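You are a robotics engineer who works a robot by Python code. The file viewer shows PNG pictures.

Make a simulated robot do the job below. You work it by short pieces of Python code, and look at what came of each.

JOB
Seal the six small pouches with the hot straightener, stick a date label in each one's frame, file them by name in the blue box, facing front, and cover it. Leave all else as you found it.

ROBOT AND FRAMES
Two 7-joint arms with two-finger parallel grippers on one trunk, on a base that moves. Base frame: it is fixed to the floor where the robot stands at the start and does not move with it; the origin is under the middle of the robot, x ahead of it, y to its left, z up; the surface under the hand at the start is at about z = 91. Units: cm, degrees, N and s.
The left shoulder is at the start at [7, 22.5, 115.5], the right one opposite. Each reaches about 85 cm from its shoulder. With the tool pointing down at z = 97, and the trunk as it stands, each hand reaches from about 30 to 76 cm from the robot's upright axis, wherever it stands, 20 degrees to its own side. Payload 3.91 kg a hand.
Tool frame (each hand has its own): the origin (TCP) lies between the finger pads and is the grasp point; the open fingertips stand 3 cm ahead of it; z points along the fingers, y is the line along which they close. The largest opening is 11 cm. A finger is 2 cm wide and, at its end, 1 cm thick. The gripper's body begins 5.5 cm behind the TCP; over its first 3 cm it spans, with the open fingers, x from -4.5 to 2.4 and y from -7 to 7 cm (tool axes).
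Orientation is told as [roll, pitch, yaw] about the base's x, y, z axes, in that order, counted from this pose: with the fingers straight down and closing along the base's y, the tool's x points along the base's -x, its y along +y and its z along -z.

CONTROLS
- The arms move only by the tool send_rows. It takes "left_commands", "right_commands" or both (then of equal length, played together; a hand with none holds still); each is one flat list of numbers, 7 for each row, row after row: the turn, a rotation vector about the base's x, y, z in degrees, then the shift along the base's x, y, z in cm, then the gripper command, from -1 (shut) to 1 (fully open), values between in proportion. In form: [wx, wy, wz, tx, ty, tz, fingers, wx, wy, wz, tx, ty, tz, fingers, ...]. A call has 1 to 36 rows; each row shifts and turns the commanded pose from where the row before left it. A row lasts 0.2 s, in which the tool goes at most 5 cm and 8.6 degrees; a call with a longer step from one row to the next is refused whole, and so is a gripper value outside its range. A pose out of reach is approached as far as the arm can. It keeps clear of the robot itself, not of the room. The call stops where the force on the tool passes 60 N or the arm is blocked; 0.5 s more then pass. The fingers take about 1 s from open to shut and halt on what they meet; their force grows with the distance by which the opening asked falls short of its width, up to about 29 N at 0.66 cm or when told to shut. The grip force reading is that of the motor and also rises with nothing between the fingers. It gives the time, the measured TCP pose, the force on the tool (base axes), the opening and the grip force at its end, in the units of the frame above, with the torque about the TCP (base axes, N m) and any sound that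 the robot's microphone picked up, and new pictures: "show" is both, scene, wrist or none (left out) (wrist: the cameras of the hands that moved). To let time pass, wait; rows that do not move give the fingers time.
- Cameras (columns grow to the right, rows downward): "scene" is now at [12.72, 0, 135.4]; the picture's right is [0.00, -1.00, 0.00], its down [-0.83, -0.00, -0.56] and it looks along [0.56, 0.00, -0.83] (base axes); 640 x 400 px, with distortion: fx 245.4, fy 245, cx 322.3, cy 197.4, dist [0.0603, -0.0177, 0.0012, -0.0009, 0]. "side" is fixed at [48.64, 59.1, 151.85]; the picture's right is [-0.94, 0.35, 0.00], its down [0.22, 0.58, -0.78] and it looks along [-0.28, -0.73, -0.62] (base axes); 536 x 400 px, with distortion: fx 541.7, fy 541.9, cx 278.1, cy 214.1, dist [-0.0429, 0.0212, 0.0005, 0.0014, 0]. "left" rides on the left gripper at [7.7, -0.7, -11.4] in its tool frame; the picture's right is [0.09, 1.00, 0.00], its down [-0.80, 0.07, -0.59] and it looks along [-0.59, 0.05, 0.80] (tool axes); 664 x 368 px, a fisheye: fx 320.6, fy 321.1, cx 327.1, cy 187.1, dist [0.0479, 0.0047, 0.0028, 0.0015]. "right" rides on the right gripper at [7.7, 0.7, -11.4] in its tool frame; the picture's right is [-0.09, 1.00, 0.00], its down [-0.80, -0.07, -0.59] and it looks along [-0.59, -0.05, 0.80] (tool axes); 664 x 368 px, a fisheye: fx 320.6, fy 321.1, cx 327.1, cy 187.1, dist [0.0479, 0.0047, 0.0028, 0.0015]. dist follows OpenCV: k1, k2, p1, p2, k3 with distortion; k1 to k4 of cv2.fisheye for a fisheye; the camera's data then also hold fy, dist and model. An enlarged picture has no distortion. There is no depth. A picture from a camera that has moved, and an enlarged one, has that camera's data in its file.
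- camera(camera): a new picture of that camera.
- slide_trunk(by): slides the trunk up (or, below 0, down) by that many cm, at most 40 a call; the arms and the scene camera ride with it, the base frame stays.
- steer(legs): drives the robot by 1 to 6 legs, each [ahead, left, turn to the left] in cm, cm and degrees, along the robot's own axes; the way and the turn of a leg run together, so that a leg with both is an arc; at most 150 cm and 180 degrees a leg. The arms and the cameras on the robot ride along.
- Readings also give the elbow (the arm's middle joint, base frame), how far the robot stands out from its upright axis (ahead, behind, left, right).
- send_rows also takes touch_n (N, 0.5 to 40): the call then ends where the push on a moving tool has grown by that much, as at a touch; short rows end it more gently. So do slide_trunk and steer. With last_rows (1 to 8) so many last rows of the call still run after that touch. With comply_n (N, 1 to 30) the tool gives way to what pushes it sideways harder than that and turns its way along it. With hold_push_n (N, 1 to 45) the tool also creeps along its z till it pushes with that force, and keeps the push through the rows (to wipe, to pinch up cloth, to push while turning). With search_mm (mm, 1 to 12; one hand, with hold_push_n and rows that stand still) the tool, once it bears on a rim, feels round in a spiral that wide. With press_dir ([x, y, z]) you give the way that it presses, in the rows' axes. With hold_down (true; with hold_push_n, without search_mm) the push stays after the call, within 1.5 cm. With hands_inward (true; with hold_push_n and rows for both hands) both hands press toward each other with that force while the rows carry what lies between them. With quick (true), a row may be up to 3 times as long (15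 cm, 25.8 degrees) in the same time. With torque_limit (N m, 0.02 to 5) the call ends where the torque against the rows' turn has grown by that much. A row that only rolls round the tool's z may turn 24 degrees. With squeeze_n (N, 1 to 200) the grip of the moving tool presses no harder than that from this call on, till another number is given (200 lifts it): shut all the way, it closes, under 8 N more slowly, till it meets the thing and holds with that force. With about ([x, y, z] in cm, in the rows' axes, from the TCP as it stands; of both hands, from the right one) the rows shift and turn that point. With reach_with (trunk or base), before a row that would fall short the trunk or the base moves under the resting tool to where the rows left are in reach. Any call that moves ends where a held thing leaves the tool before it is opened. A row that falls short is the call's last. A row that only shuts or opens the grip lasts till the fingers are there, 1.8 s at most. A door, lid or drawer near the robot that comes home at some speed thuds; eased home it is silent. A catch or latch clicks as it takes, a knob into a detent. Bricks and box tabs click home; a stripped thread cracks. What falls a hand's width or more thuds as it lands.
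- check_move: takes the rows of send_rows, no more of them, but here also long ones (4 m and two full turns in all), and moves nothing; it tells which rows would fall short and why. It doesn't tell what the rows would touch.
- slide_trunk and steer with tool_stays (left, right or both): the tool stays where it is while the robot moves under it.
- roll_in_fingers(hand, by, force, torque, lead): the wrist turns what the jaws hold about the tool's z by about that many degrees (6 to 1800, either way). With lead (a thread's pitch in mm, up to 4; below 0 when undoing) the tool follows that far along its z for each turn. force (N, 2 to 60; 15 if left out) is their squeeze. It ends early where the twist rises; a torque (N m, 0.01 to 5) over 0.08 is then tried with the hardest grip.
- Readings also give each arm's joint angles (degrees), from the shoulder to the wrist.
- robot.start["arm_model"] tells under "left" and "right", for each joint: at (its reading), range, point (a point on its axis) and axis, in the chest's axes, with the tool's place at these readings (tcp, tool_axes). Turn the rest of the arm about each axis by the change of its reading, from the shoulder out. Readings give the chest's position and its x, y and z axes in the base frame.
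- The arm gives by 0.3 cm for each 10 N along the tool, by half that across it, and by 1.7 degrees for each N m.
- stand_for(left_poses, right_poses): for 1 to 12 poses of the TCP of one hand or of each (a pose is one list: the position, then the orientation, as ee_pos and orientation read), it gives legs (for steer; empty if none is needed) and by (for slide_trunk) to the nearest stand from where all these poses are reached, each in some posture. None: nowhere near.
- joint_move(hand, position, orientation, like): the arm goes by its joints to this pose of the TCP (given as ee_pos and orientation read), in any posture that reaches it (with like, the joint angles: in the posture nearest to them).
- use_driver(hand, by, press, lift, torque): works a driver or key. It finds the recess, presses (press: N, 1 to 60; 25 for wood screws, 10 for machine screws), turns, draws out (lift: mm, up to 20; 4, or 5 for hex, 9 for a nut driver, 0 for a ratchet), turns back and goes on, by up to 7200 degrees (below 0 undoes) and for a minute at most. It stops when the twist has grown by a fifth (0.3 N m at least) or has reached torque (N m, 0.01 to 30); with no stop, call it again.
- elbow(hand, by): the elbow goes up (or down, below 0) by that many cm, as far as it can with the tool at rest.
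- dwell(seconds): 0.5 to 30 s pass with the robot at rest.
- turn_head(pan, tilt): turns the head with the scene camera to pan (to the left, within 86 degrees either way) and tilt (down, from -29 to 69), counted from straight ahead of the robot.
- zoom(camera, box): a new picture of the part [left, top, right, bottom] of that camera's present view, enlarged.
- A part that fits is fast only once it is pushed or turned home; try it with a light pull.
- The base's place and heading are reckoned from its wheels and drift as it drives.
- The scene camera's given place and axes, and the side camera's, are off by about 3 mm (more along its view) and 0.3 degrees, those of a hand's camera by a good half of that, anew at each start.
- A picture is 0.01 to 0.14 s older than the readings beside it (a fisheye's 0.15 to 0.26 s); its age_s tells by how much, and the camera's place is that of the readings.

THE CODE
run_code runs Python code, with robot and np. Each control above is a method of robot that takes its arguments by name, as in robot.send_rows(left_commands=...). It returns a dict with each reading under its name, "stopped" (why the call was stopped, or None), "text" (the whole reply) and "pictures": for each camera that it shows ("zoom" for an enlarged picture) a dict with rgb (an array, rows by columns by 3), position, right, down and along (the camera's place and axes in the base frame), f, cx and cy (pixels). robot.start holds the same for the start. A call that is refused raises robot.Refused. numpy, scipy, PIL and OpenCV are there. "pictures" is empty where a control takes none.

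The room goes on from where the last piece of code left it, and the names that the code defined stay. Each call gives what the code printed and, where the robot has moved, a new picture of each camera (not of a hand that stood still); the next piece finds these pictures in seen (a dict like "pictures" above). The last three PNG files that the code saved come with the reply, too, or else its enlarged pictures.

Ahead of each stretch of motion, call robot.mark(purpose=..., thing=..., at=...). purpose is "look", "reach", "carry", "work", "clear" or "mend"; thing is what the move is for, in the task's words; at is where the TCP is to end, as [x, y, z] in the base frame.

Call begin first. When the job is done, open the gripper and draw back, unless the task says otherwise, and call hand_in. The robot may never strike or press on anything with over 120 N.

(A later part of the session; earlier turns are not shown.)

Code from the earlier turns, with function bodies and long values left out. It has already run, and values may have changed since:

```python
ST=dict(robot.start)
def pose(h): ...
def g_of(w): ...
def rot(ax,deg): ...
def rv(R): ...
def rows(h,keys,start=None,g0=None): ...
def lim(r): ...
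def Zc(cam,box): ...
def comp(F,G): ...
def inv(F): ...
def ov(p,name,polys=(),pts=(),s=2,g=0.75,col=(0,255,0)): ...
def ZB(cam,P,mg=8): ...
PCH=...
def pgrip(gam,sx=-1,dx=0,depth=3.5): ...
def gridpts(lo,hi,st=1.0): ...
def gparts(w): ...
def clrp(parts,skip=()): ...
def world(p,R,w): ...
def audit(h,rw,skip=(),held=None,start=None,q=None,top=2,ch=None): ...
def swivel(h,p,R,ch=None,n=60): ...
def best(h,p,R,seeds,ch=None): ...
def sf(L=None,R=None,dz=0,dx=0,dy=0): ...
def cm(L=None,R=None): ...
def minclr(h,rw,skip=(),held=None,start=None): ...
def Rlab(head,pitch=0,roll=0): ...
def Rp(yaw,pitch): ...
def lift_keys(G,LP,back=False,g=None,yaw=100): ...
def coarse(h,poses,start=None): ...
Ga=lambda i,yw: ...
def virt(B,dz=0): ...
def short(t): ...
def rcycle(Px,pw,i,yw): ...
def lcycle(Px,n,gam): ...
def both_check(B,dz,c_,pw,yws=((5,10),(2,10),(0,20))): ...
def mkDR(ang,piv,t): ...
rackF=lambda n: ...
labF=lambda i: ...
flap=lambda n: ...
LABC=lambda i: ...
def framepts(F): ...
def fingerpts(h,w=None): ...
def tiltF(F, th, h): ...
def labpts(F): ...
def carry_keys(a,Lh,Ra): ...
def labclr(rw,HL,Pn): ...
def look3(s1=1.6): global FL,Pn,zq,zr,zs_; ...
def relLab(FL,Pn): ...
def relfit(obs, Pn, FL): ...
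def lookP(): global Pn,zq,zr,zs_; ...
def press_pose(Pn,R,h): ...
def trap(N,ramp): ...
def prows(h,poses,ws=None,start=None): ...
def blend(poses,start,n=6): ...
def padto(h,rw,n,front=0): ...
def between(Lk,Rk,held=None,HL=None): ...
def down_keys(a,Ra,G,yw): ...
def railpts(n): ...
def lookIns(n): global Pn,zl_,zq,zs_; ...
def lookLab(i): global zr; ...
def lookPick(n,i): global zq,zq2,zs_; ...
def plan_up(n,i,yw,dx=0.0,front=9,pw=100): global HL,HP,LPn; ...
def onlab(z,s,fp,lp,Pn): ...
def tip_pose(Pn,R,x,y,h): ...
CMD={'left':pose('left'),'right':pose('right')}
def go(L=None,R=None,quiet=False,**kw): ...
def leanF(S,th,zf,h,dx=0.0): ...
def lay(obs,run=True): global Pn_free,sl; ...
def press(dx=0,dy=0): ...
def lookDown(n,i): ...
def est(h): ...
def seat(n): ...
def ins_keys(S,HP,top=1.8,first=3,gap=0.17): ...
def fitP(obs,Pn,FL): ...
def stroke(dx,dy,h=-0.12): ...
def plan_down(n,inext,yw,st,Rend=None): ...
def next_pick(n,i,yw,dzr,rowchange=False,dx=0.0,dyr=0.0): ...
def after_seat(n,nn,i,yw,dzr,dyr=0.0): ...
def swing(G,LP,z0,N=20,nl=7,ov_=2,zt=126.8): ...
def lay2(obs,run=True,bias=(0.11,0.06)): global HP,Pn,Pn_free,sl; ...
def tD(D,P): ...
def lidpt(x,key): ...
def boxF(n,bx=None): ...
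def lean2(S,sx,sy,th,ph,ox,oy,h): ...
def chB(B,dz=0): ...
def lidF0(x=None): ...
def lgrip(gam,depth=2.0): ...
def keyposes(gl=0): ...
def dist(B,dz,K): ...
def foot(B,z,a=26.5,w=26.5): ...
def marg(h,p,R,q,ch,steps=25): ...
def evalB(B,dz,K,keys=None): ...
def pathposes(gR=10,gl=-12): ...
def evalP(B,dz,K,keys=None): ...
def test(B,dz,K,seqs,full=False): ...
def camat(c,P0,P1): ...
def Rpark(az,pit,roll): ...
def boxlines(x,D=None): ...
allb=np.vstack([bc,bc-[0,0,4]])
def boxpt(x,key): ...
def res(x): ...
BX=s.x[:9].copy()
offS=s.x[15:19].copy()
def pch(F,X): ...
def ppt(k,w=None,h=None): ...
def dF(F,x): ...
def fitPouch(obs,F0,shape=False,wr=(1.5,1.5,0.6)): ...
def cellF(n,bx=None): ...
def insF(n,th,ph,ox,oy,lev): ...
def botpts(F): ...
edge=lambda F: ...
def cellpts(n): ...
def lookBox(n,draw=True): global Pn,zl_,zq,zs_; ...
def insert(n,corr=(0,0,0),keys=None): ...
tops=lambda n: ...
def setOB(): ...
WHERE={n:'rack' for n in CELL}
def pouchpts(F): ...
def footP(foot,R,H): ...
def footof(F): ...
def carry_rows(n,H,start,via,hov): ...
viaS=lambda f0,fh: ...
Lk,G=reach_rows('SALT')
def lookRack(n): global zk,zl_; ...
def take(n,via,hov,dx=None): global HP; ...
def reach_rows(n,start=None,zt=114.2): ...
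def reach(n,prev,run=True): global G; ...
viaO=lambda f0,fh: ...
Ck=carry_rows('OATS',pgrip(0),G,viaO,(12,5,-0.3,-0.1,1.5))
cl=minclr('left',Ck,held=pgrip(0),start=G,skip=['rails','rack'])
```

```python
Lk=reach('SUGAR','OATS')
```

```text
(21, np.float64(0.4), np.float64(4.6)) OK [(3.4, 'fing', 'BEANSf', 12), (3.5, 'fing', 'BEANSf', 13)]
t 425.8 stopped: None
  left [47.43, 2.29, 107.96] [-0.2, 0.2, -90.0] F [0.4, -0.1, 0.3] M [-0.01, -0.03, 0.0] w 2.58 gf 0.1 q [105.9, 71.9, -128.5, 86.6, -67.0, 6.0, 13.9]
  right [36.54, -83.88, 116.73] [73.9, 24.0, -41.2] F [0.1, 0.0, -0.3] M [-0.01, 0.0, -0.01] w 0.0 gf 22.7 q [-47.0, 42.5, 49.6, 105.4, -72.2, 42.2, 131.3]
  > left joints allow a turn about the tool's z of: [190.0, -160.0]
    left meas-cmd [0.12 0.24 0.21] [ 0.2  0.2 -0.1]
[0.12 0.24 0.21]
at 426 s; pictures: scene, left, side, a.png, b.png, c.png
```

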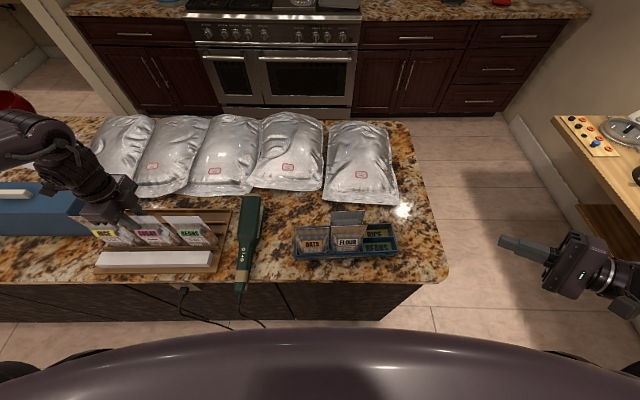

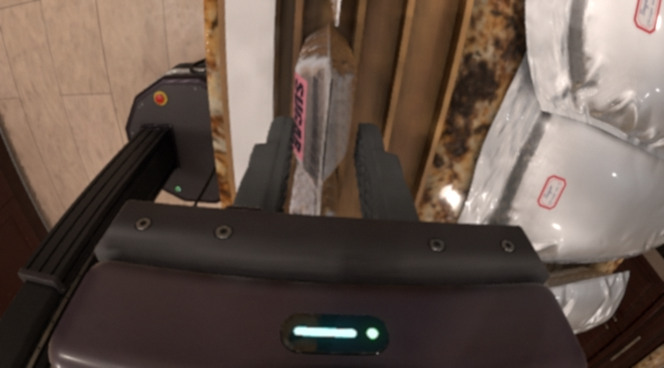

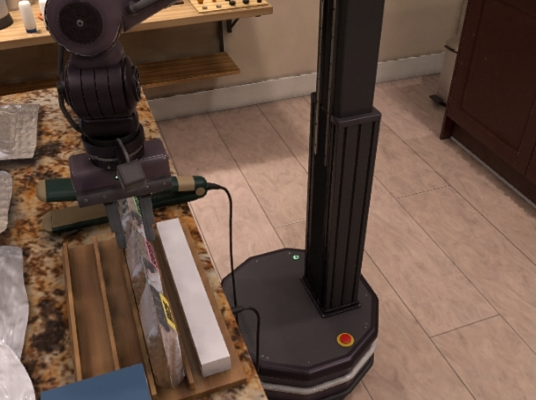

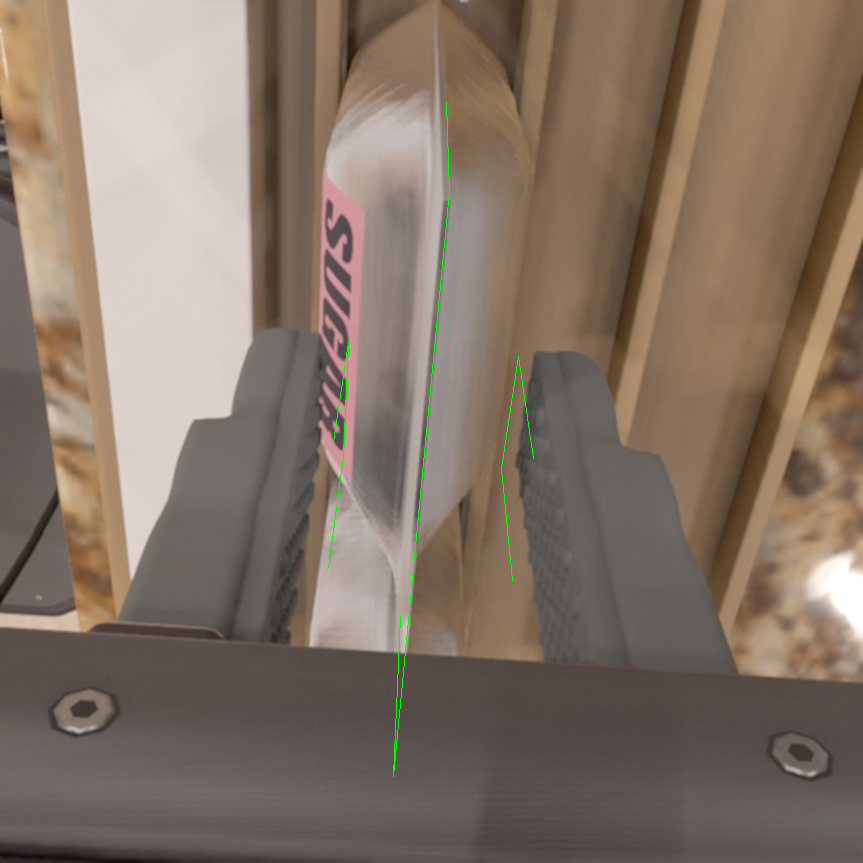

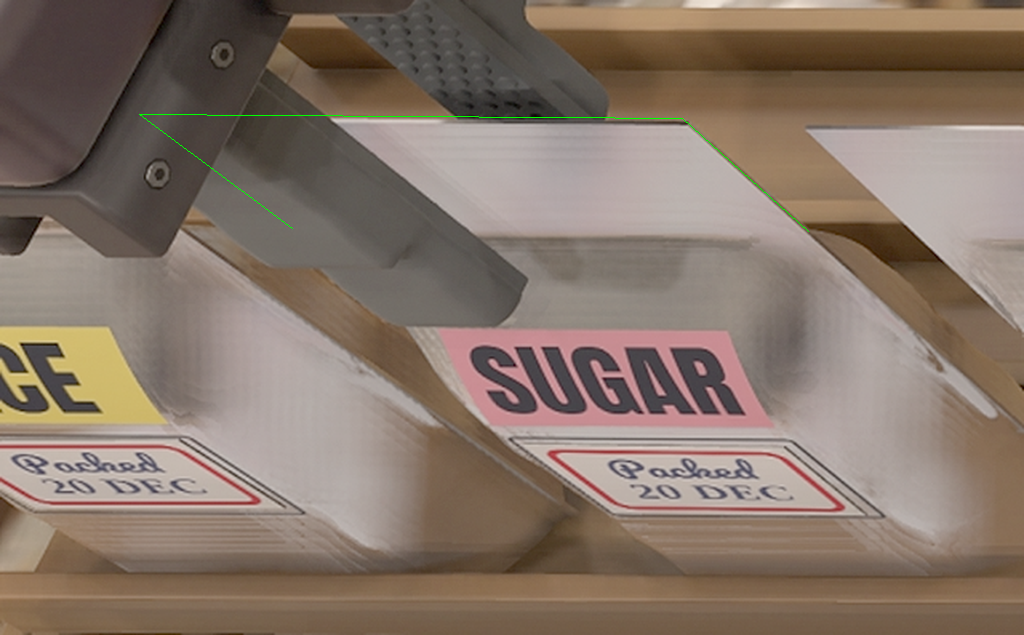

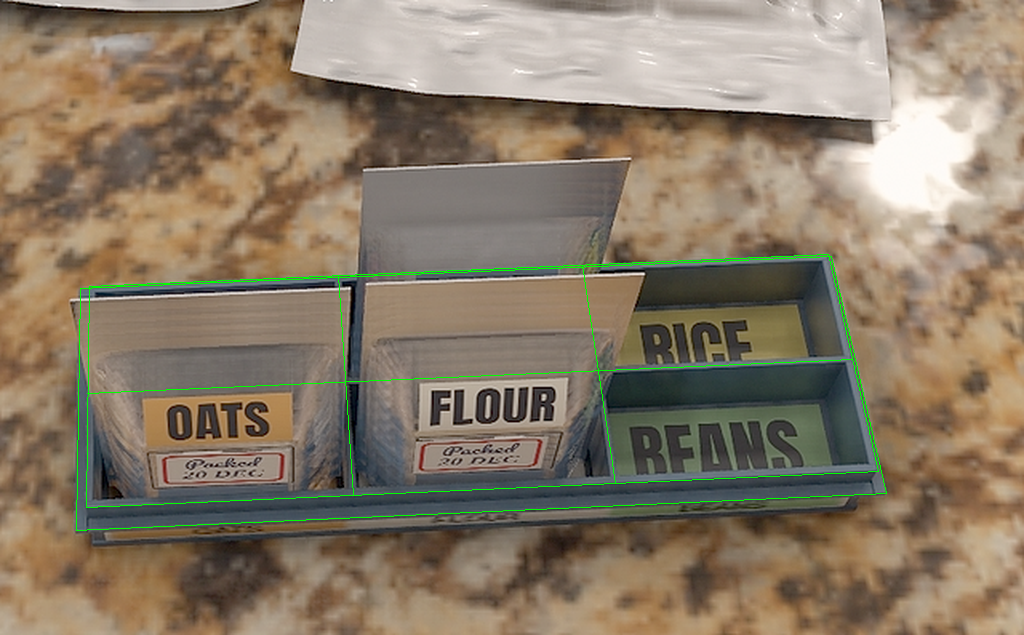

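```python
viaU=lambda f0,fh:[(3,f0+[0.05,0,3.6],0),(2,[50.8,1.9,99.0],0.0),(2,[53.2,-2.5,102.2],0.04),(3,[53.7,-13.5,105.5],0.18),(4,[52.6,-27,105.4],0.55),(3,[50.8,-36.3,102.5],0.87),(3,fh+[0.9,1.2,1.8],0.99),(2,fh,1)]
hv=(12,5,-0.1,-0.1,1.5)
WHERE['SUGAR']='hand'; setOB(); Ck=carry_rows('SUGAR',pgrip(0),G,viaU,hv); print(lim(Ck))
cl=minclr('left',Ck,held=pgrip(0),start=G,skip=['rails','rack'])
for x in sorted(cl,key=lambda x:x[3]): print(x,end=' ')
if min(x[0] for x in cl if x[2].startswith(('str','BEANS','RICE')))>1.5: take('SUGAR',viaU,hv)
```

```text
(22, np.float64(1.6), np.float64(4.1))
(2.0, 'held', 'BEANS', 1) (2.0, 'held', 'BEANS', 2) (2.0, 'held', 'BEANS', 3) (1.9, 'held', 'BEANS', 4) (2.4, 'held', 'BEANS', 5) (2.2, 'held', 'BEANS', 6) (2.1, 'held', 'BEANS', 7) (2.4, 'held', 'BEANS', 8) (2.7, 'held', 'BEANS', 9) (2.9, 'held', 'BEANS', 10) (2.9, 'held', 'BEANS', 11) (4.1, 'held', 'str3', 12) (4.0, 'held', 'str3', 13) (3.9, 'held', 'str3', 14) (3.4, 'held', 'str3', 15) (3.5, 'held', 'OATS', 16) (2.3, 'held', 'OATS', 17) (1.9, 'held', 'OATS', 18) (1.5, 'held', 'OATS', 19) (1.3, 'held', 'OATS', 20) (0.8, 'held', 'OATS', 21) (0.4, 'held', 'OATS', 22) t 426.4 stopped: None
  left [47.42, 2.33, 107.96] [0.0, 0.1, -90.0] F [-0.5, 0.5, 0.2] M [0.05, 0.06, 0.02] w 0.11 gf 29.2 q [105.9, 72.1, -128.5, 86.8, -66.9, 5.9, 13.9]
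  right [36.55, -83.87, 116.74] [73.9, 24.0, -41.2] F [-0.4, -0.1, -0.5] M [-0.03, 0.01, 0.0] w 0.0 gf 23.2 q [-46.9, 42.5, 49.6, 105.4, -72.2, 42.2, 131.3]
  > left joints allow a turn about the tool's z of: [190.0, -160.0]
    left meas-cmd [0.11 0.28 0.21] [ 0.1  0.  -0.1]
HP [-0.28 -0.29 -0.  ] [ 0.  -0.1 -0.1]
(22, np.float64(1.6), np.float64(4.1)) OK [(0.4, 'held', 'OATS', 22), (0.8, 'held', 'OATS', 21), (1.3, 'held', 'OATS', 20)]
t 428.3 stopped: stopped in row 8 (left hand): the held thing left the tool; the commanded pose is now the measured one
  left [52.2, 0.59, 116.36] [0.1, 0.0, -89.9] F [-0.4, 0.3, 0.0] M [-0.02, 0.02, 0.03] w 0.03 gf 23.0 q [111.0, 65.3, -121.3, 81.1, -79.2, 10.2, 14.1]
  right [36.42, -83.82, 116.83] [73.9, 24.0, -41.2] F [-0.4, 0.1, 0.0] M [0.0, 0.0, -0.01] w 0.0 gf 22.4 q [-47.0, 42.4, 49.7, 105.5, -72.3, 42.3, 131.3]
  > left joints allow a turn about the tool's z of: [190.0, -160.0]
  > stopped in row 8 (left hand): the held thing left the tool; the commanded pose is now the measured one
foot in cell frame [-42.24   5.78  -5.54] [ 0.1  -3.22  0.1 ]
at 428 s; pictures: scene, left, side, a.png, b.png, c.png
```

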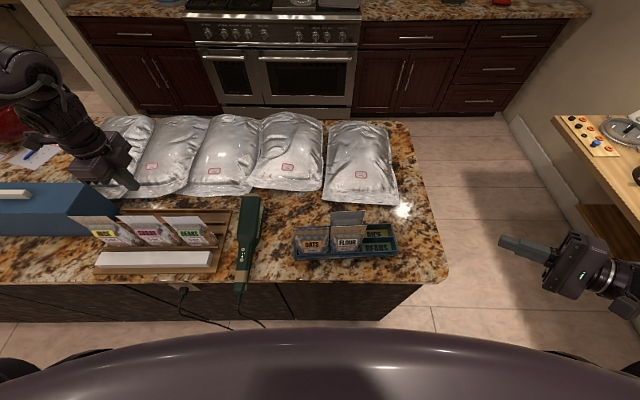

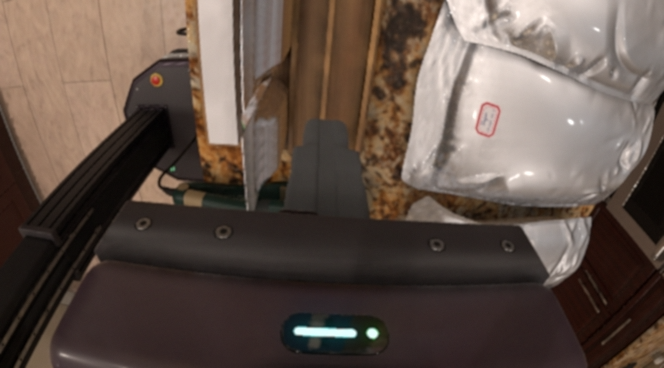

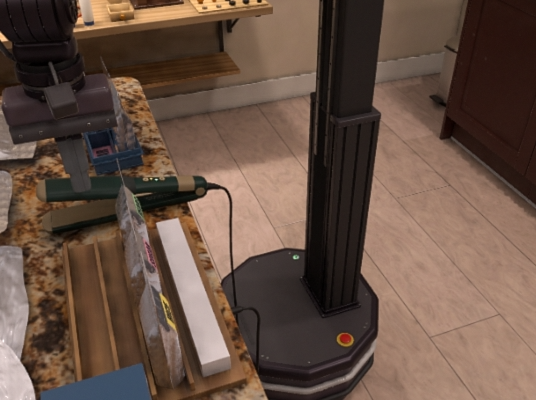

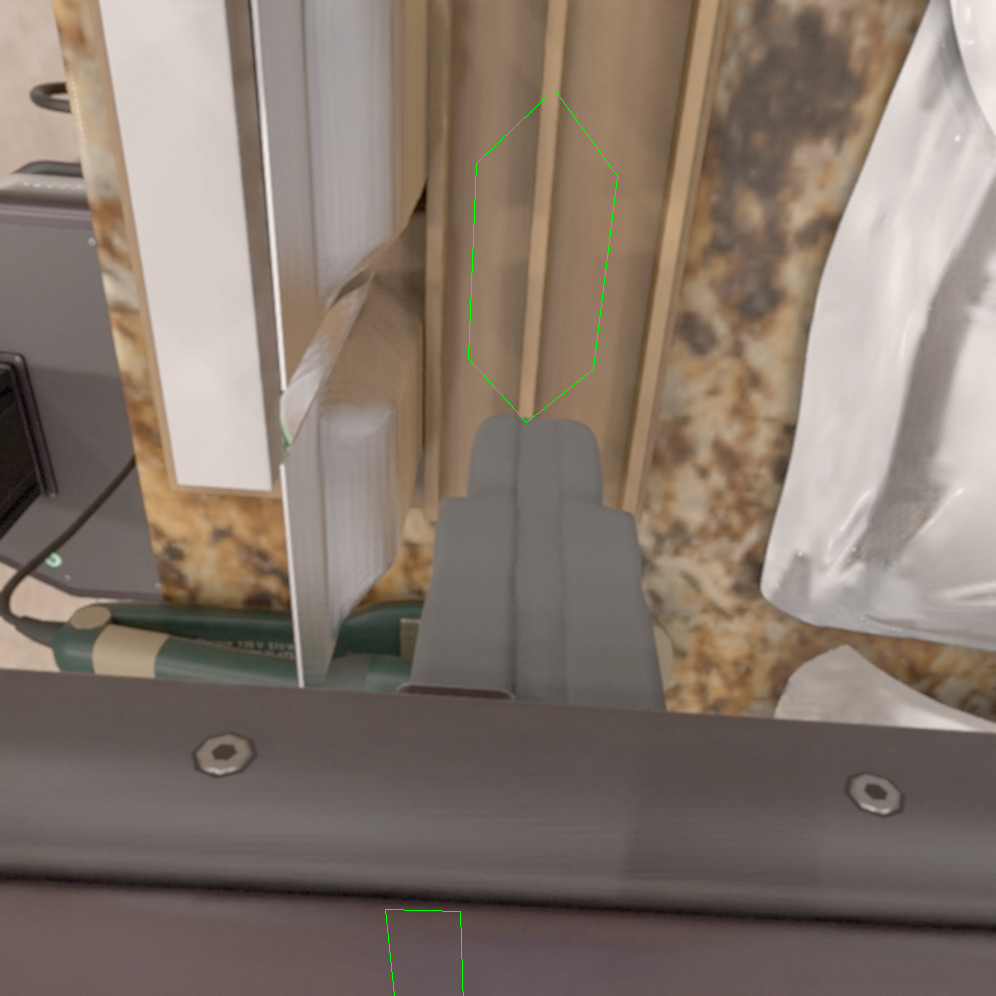

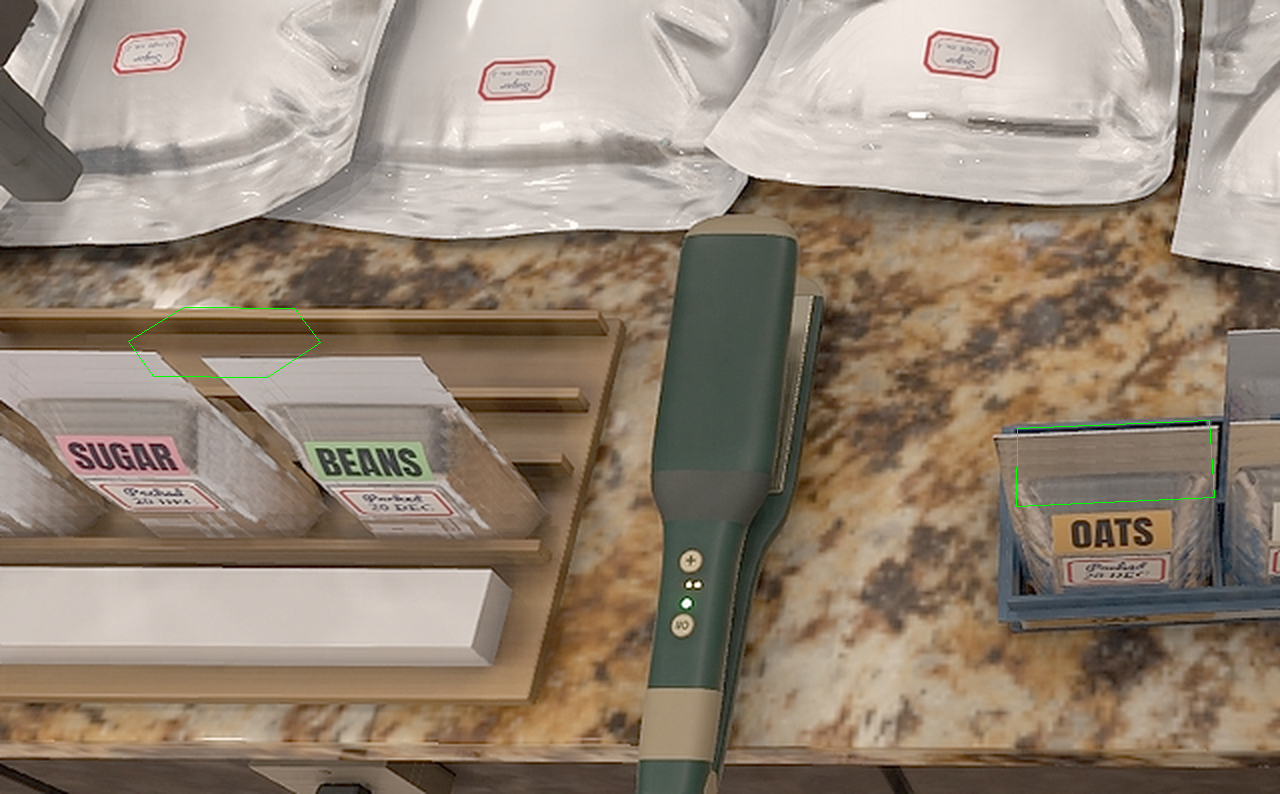

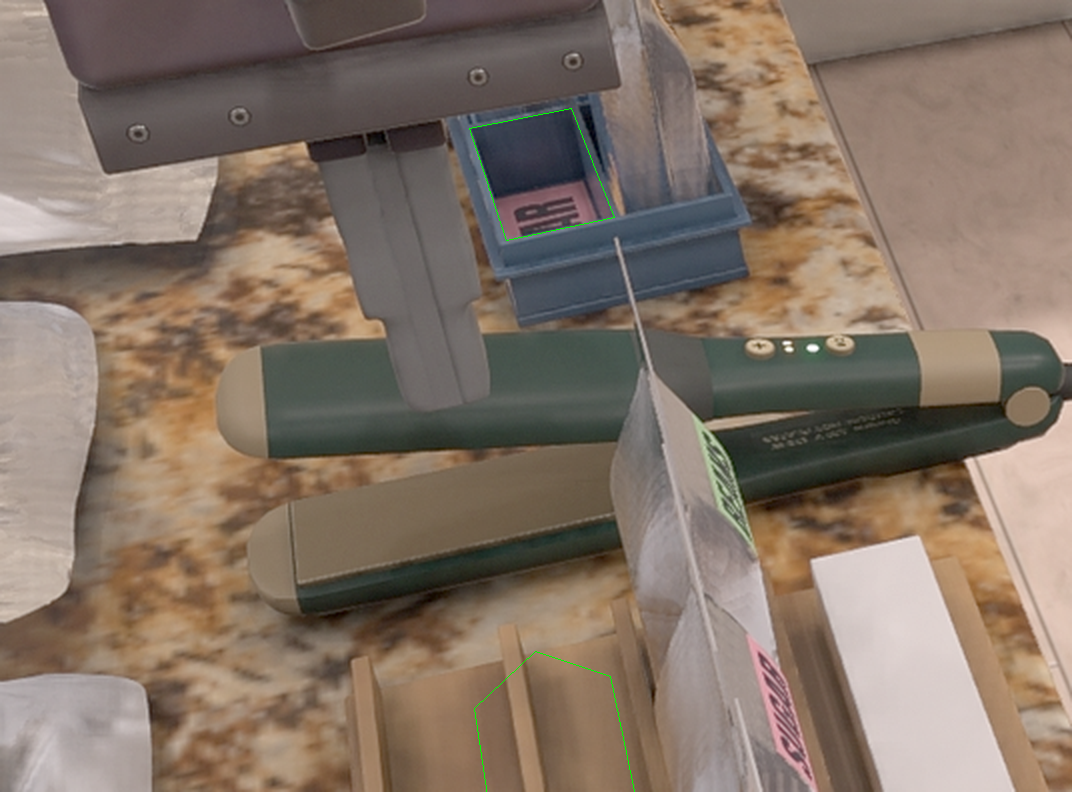

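```python
print(ST['text'])
WHERE['SUGAR']='rack'; setOB()
rl=[X for n in ('SUGAR',) for X in railpts(n)]
z_1=ZB('scene',np.vstack([tops('SUGAR'),tops('RICE'),tops('BEANS'),botpts(rackF('SUGAR')),botpts(rackF('BEANS'))]),6); ov(z_1,'a.png',polys=[tops(n) for n in('SUGAR','RICE','BEANS')]+rl,s=2,g=0.6)
z_2=ZB('side',np.vstack([tops('SUGAR'),tops('RICE'),botpts(rackF('RICE')),botpts(rackF('SUGAR'))]),14); ov(z_2,'b.png',polys=[tops(n)+offS[:3] for n in('SUGAR','RICE','BEANS')],s=2.4,g=0.6)
z_3=Zc('left',[210,0,350,140]); ov(z_3,'c.png',polys=[tops('SUGAR')]+rl,s=1.5,g=0.6)
```

```text
time: 428.3
left_ee_pos: [52.2, 0.59, 116.36]
left_orientation: [0.1, 0.0, -89.9]
left_ft_force: [-0.4, 0.3, 0.0]
left_moment: [-0.02, 0.02, 0.03]
left_grip_width: 0.03
left_gripper_force: 23.0
left_joint angles: [111.0, 65.3, -121.3, 81.1, -79.2, 10.2, 14.1]
left_elbow: [23.54, 3.0, 147.74]
right_ee_pos: [36.42, -83.82, 116.83]
right_orientation: [73.9, 24.0, -41.2]
right_ft_force: [-0.4, 0.1, 0.0]
right_moment: [0.0, 0.0, -0.01]
right_grip_width: 0.0
right_gripper_force: 22.4
right_joint angles: [-47.0, 42.4, 49.7, 105.5, -72.3, 42.3, 131.3]
right_elbow: [-3.71, -89.8, 128.28]
left joints allow a turn about the tool's z of: [190.0, -160.0]
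trunk travel left (down, up): [-93.2, 0.8]
robot x, y, heading: [3.27, -46.06, 0.5]
stands out: [54.7, 26.5, 56.6, 61.9]
chest position: [3.75, -46.0, 143.64]
chest axes: [[1.0, 0.0068, -0.0021], [-0.0068, 1.0, -0.001], [0.002, 0.001, 1.0]]
head pan, tilt: [0.1, 55.7]
stopped in row 8 (left hand): the held thing left the tool; the commanded pose is now the measured one
at 428 s; pictures: a.png, b.png, c.png
```

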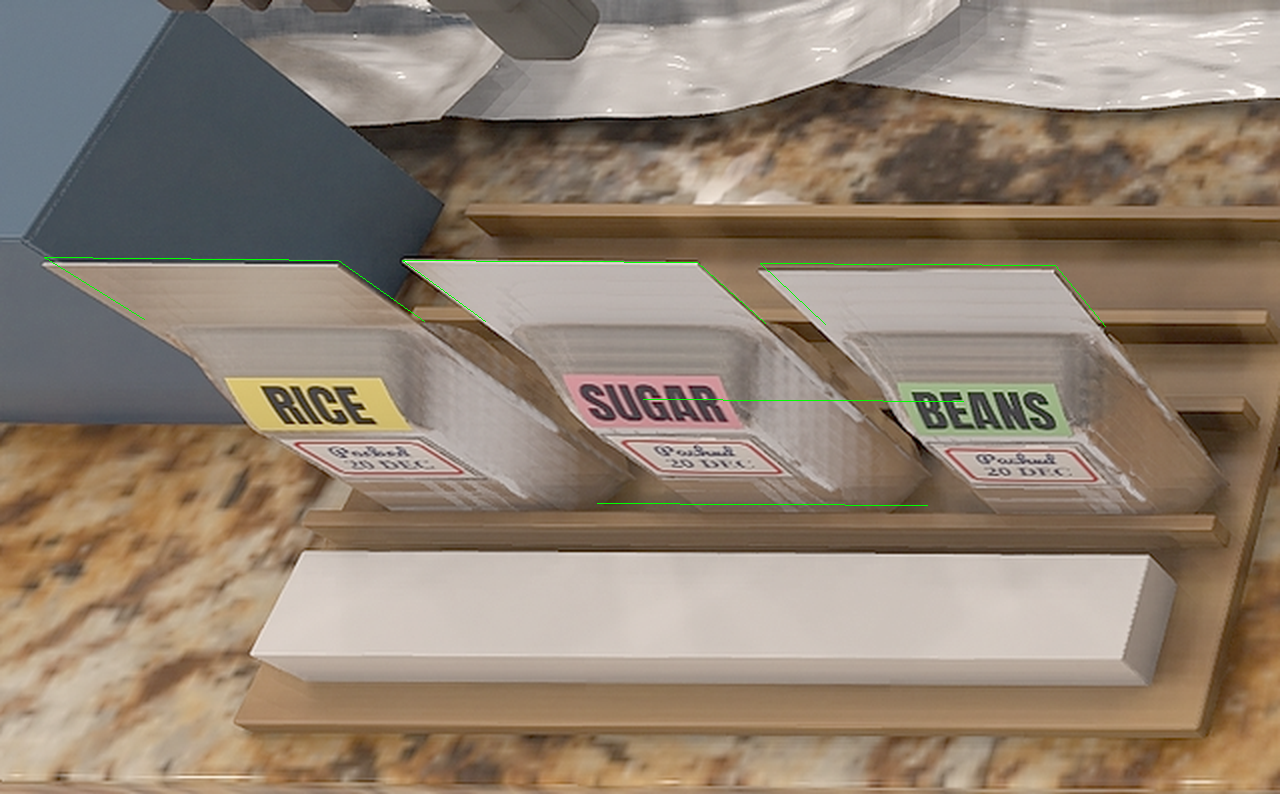

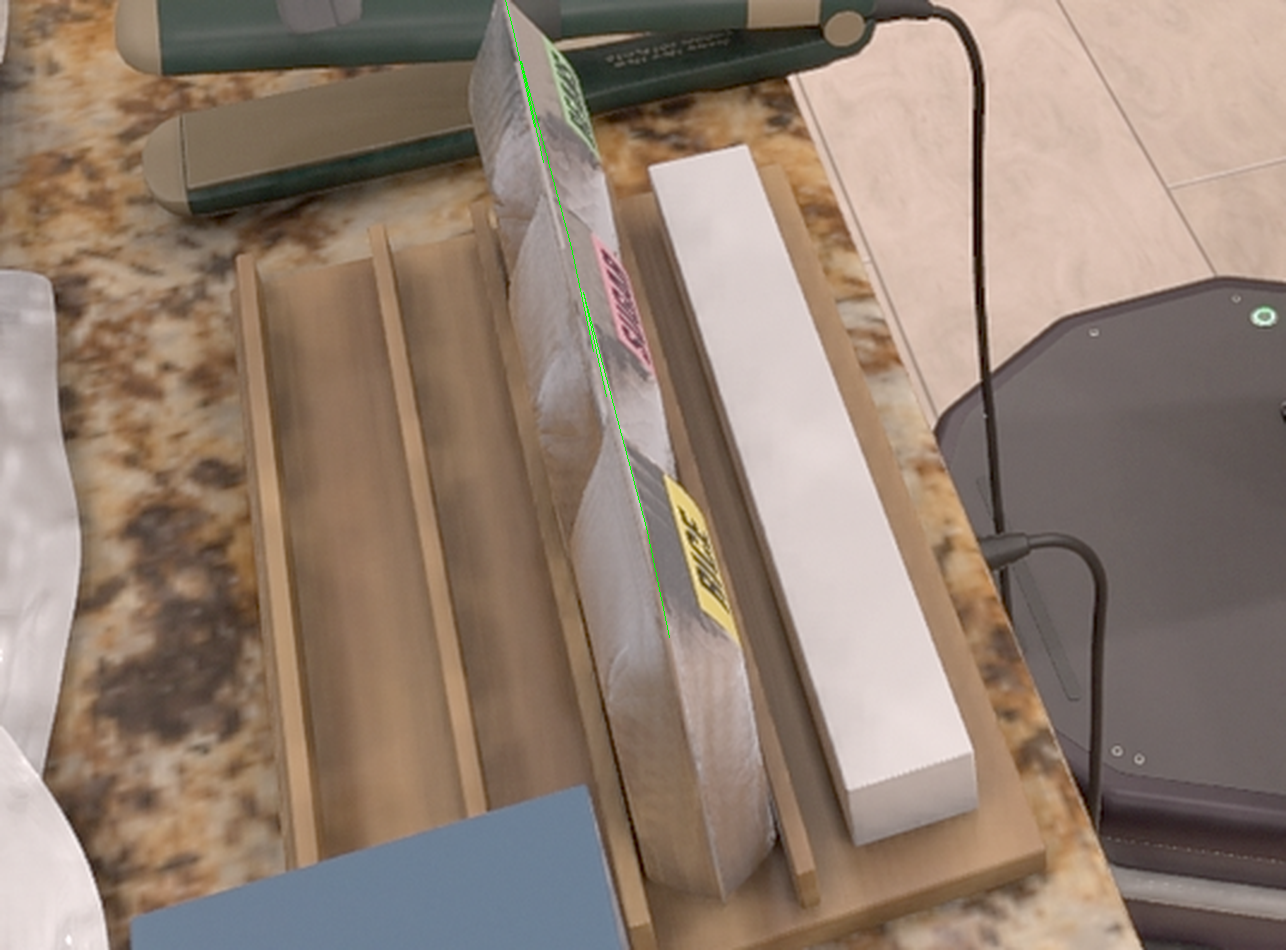

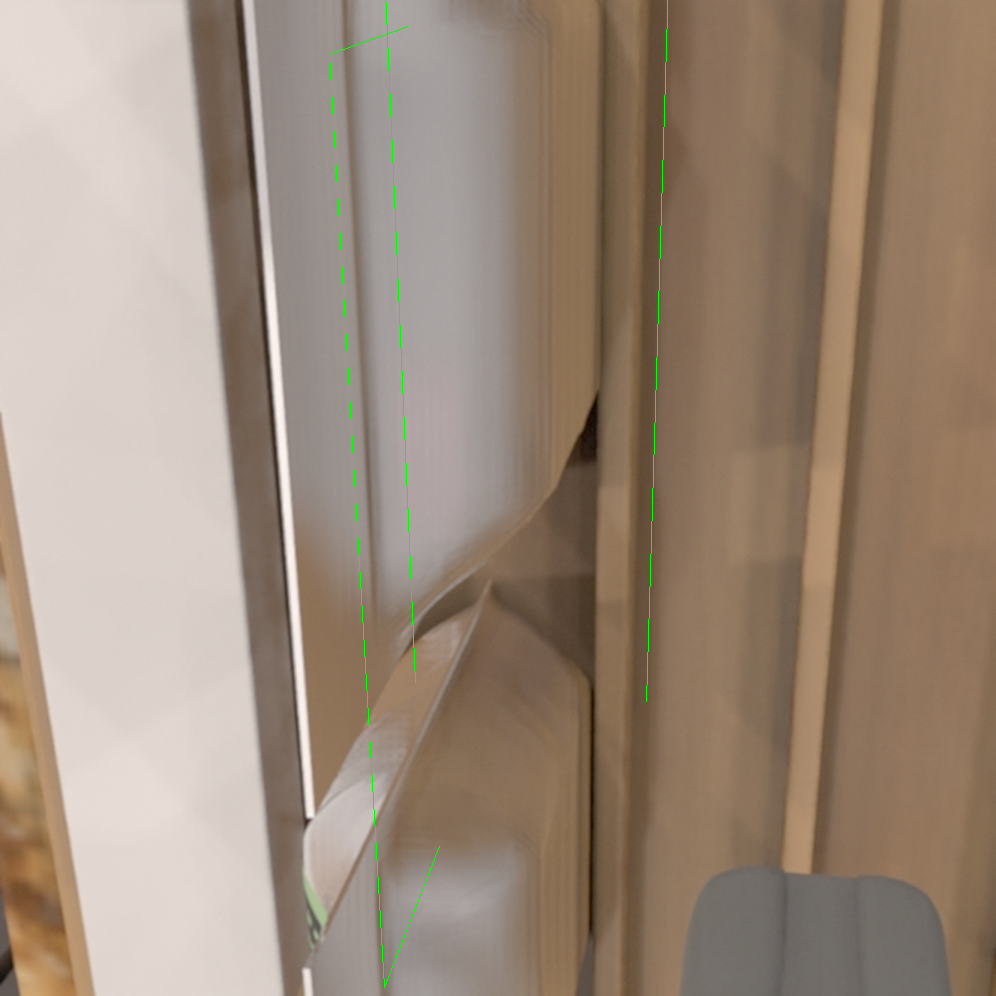

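```python
PCH['SUGAR']=(PCH['SUGAR'][0]+0.08,PCH['SUGAR'][1]); setOB()
G=comp(rackF('SUGAR'),pgrip(0,depth=3.55)); CMD['left']=pose('left')
Lk=rows('left',[(4,G[0]+[0.2,-0.1,5.0],G[1],2.8),(4,G[0],G[1],2.6)]); print(lim(Lk),minclr('left',Lk,skip=['SUGAR'])[:3],short(cm(Lk)))
robot.mark(purpose='mend',thing='SUGAR pouch',at=list(np.round(G[0],1)))
r=go(Lk); lookRack('SUGAR'); print(pose('left')[0]-G[0])
z_2=ZB('side',np.vstack([tops('SUGAR'),*fingerpts('left')]),14); ov(z_2,'c.png',polys=[tops('SUGAR')+offS[:3]],s=2,g=0.6)
```

```text
(8, np.float64(0.0), np.float64(1.8)) [(1.2, 'fing', 'SUGARf', 5), (1.2, 'fing', 'SUGARf', 6), (1.2, 'fing', 'SUGARf', 7)] OK
t 430.5 stopped: None
  left [47.51, 2.03, 107.71] [0.1, 0.0, -89.9] F [0.3, -0.2, 0.6] M [-0.01, -0.03, 0.02] w 2.62 gf 0.0 q [102.0, 72.4, -124.4, 86.5, -67.1, 4.9, 13.6]
  right [36.54, -83.89, 116.77] [73.9, 24.0, -41.2] F [-0.6, -0.1, 1.2] M [0.03, -0.01, -0.01] w 0.0 gf 22.6 q [-46.9, 42.6, 49.0, 105.0, -72.0, 42.2, 130.8]
  > left joints allow a turn about the tool's z of: [190.0, -160.0]
    left meas-cmd [ 0.12 -0.02  0.01] [ 0.  -0.1 -0. ]
[ 0.12 -0.02  0.01]
at 431 s; pictures: scene, left, side, a.png, b.png, c.png
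```

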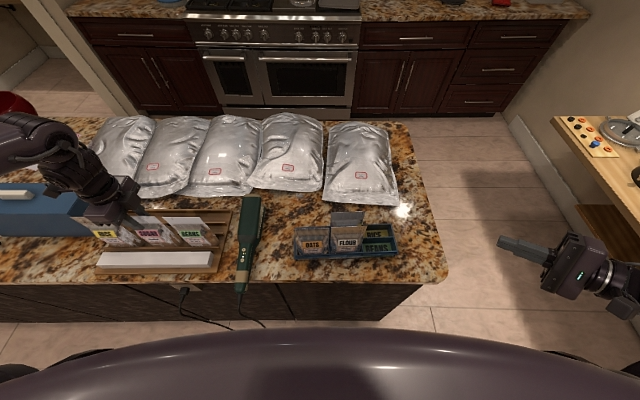

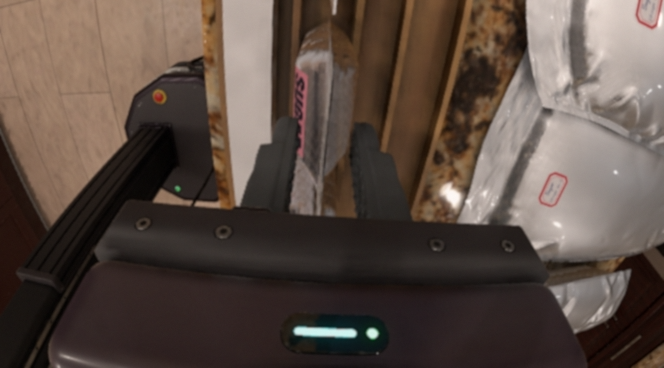

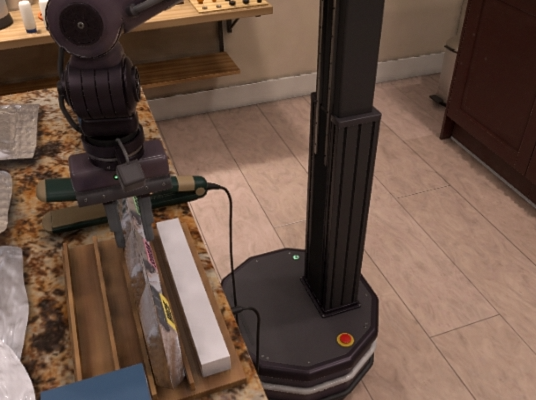

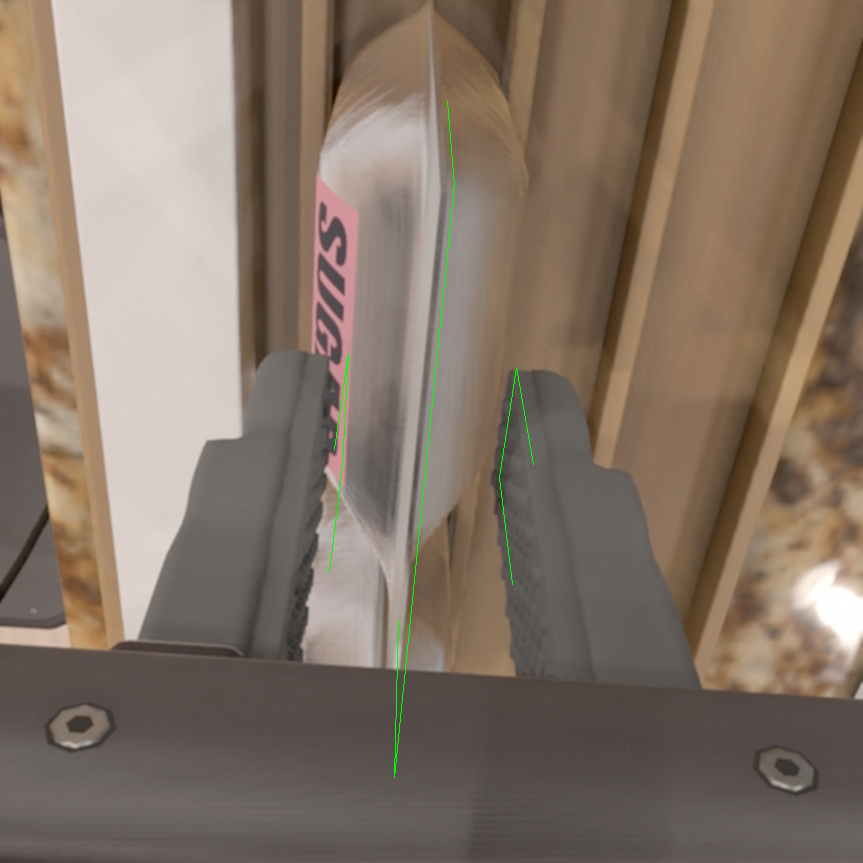

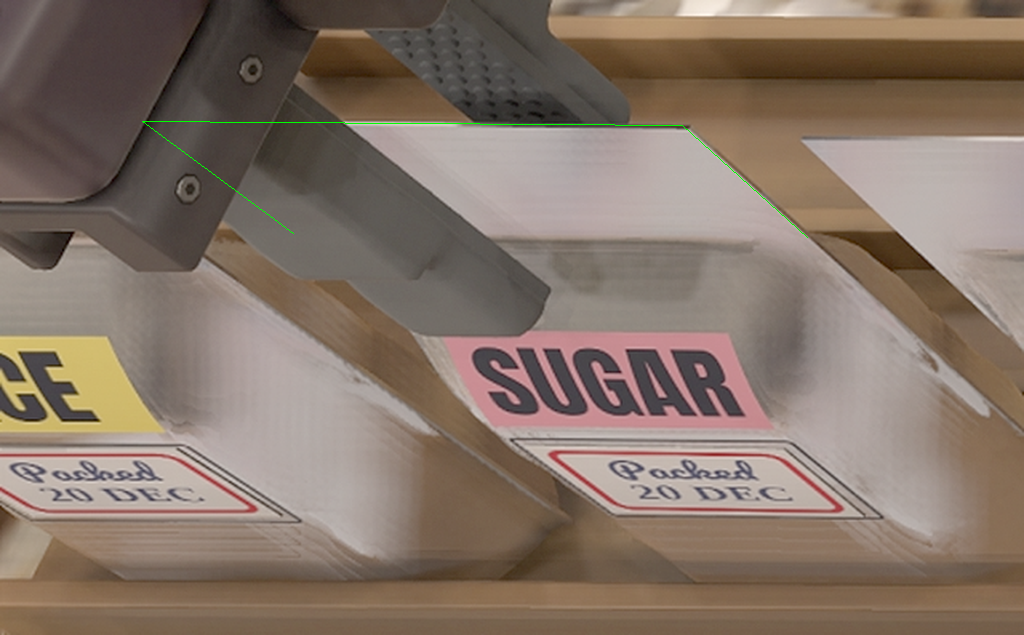

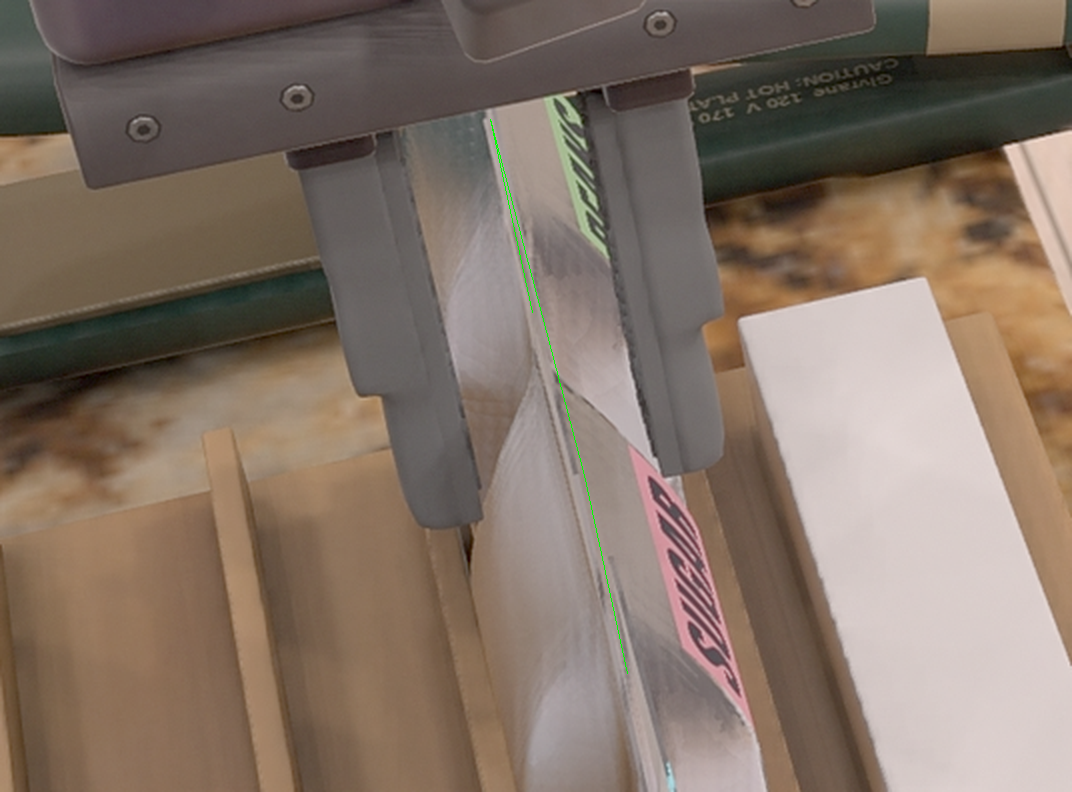

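```python
robot.mark(purpose='mend',thing='SUGAR pouch',at=list(np.round(G[0]+[0,0,4],1)))
r=go(np.array([[0,0,0,-0.09,0,0,g_of(1.6)],[0,0,0,0,0,0,-1.]]))
H=comp(inv(rackF('SUGAR')),pose('left')); a=rv(H[1]@pgrip(0)[1].T); HP=(H[0]*[1,1,0],rot([0,0,1],a[2])@pgrip(0)[1]); print(HP[0],a)
r=go(np.array([[0,0,0,0,0,d,-1.] for d in (0.4,0.9,1.2,1.2,0.8)]),None,touch_n=12)
Pn=comp(pose('left'),inv(HP))
z_1=ZB('scene',np.vstack([edge(Pn),botpts(Pn)]),8); ov(z_1,'a.png',polys=[edge(Pn),botpts(Pn),framepts(Pn)],s=2,g=0.6)
```

```text
t 431.5 stopped: None
  left [47.47, 2.06, 107.69] [0.0, 0.0, -89.9] F [-0.2, 0.7, 0.3] M [-0.01, 0.0, -0.02] w 0.1 gf 29.4 q [102.0, 72.3, -124.4, 86.4, -67.2, 5.0, 13.6]
  right [36.55, -83.9, 116.76] [73.9, 24.0, -41.2] F [-0.2, 0.4, 0.3] M [0.01, -0.03, -0.01] w 0.0 gf 22.7 q [-46.9, 42.6, 48.9, 105.0, -72.0, 42.2, 130.8]
  > left joints allow a turn about the tool's z of: [190.0, -160.0]
    left meas-cmd [ 0.17  0.01 -0.01] [-0.  0. -0.]
[-0.01 -0.56 -0.  ] [ 0. -0.  0.]
t 433.8 stopped: None
  left [47.2, 1.88, 112.0] [0.0, 0.0, -89.9] F [0.8, -0.4, -1.9] M [0.01, -0.02, -0.01] w 0.1 gf 28.6 q [106.9, 75.0, -121.3, 89.3, -75.0, 4.4, 13.3]
  right [36.55, -83.88, 116.77] [73.9, 24.0, -41.2] F [0.4, -0.9, 0.4] M [0.03, 0.04, 0.0] w 0.0 gf 22.9 q [-46.9, 42.6, 49.0, 105.0, -72.0, 42.2, 130.8]
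  > left joints allow a turn about the tool's z of: [190.0, -160.0]
    left meas-cmd [-0.1  -0.17 -0.2 ] [-0.  0. -0.]
at 434 s; pictures: scene, left, side, a.png
```

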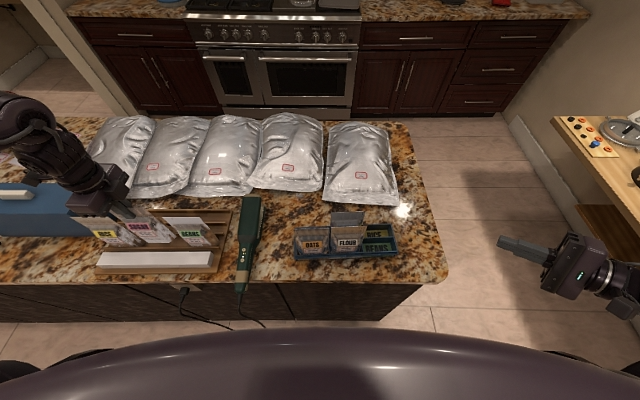

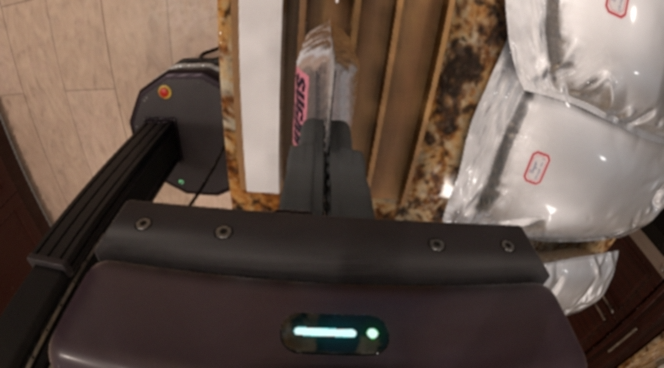

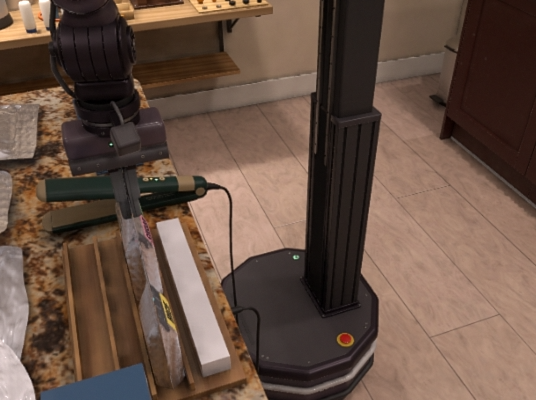

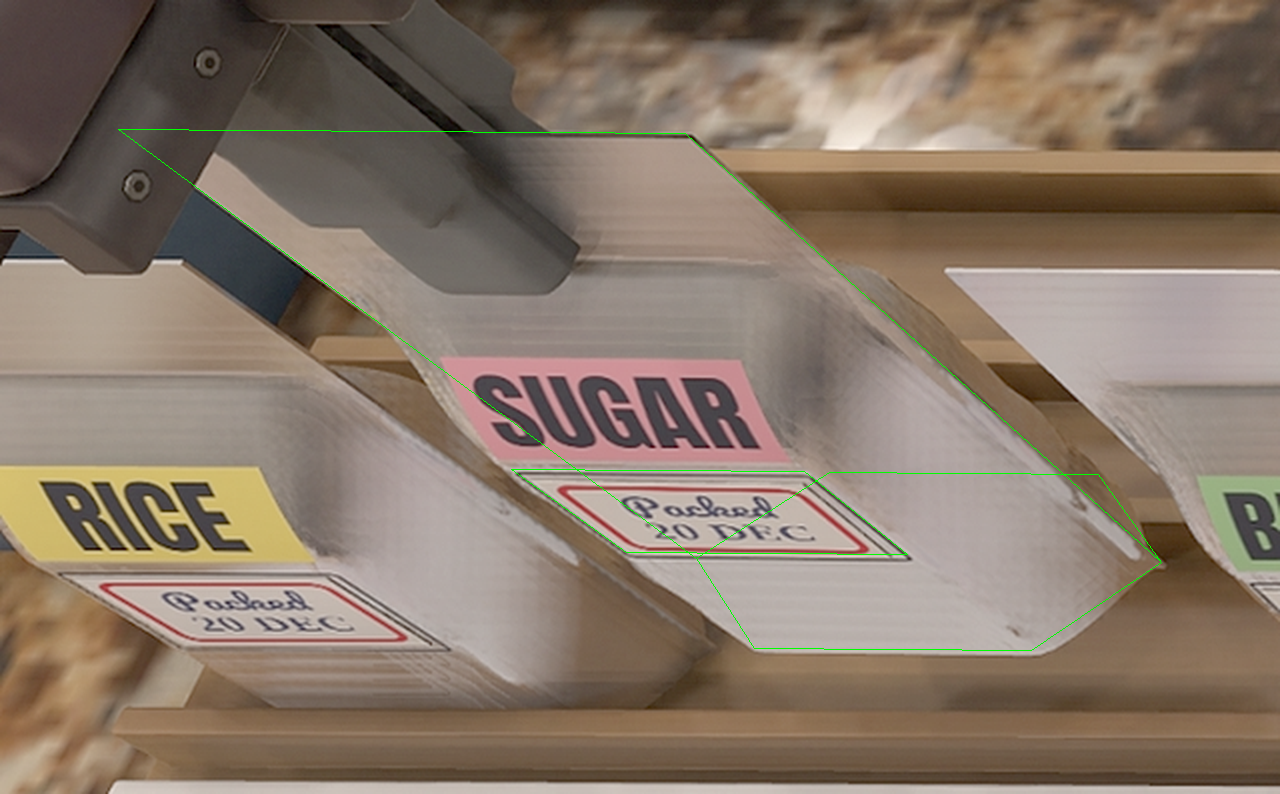

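```python
viaU=lambda f0,fh:[(3,[50.8,1.8,99.0],0.0),(2,[53.2,-2.5,102.0],0.04),(4,[53.7,-13.5,105.5],0.18),(4,[52.6,-27,105.4],0.55),(3,[50.8,-36.3,102.5],0.87),(3,fh+[0.9,1.2,1.8],0.99),(2,fh,1)]
WHERE['SUGAR']='hand'; setOB()
Ck=carry_rows('SUGAR',HP,est('left'),viaU,hv); t=cm(Ck); cl=minclr('left',Ck,held=HP,start=est('left'),skip=['rails','rack','box','OATS','SALT']); print(lim(Ck),short(t),cl[:3])
if t.startswith('every') and cl[0][0]>1.2:
    robot.mark(purpose='carry',thing='SUGAR pouch',at=list(np.round(comp(insF('SUGAR',0,0,0,0,-3.36),HP)[0],1)))
    r=go(Ck); lookBox('SUGAR')
```

```text
(21, np.float64(1.6), np.float64(3.3)) OK [(1.4, 'held', 'SALTf', 21), (1.8, 'held', 'BEANS', 1), (1.8, 'held', 'BEANS', 2)]
t 438.5 stopped: None
  left [52.23, -40.89, 111.47] [-12.1, -4.9, -86.7] F [-0.8, -0.1, -1.9] M [0.03, -0.05, 0.0] w 0.1 gf 29.1 q [100.0, 14.9, -117.3, 81.1, -66.5, 26.2, 69.0]
  right [36.47, -83.99, 116.72] [74.1, 24.1, -41.2] F [0.3, 0.5, 0.2] M [-0.02, -0.02, 0.02] w 0.0 gf 22.4 q [-47.1, 42.2, 49.8, 105.8, -72.3, 42.2, 131.4]
  > left joints allow a turn about the tool's z of: [260.0, -110.0]
    left meas-cmd [ 0.01 -0.17 -0.05] [ 0.1  0.1 -0. ]
foot in cell frame [0.16 1.56 0.08] [-12.09  -0.54   4.88]
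at 438 s; pictures: scene, left, side, a.png, b.png, c.png
```

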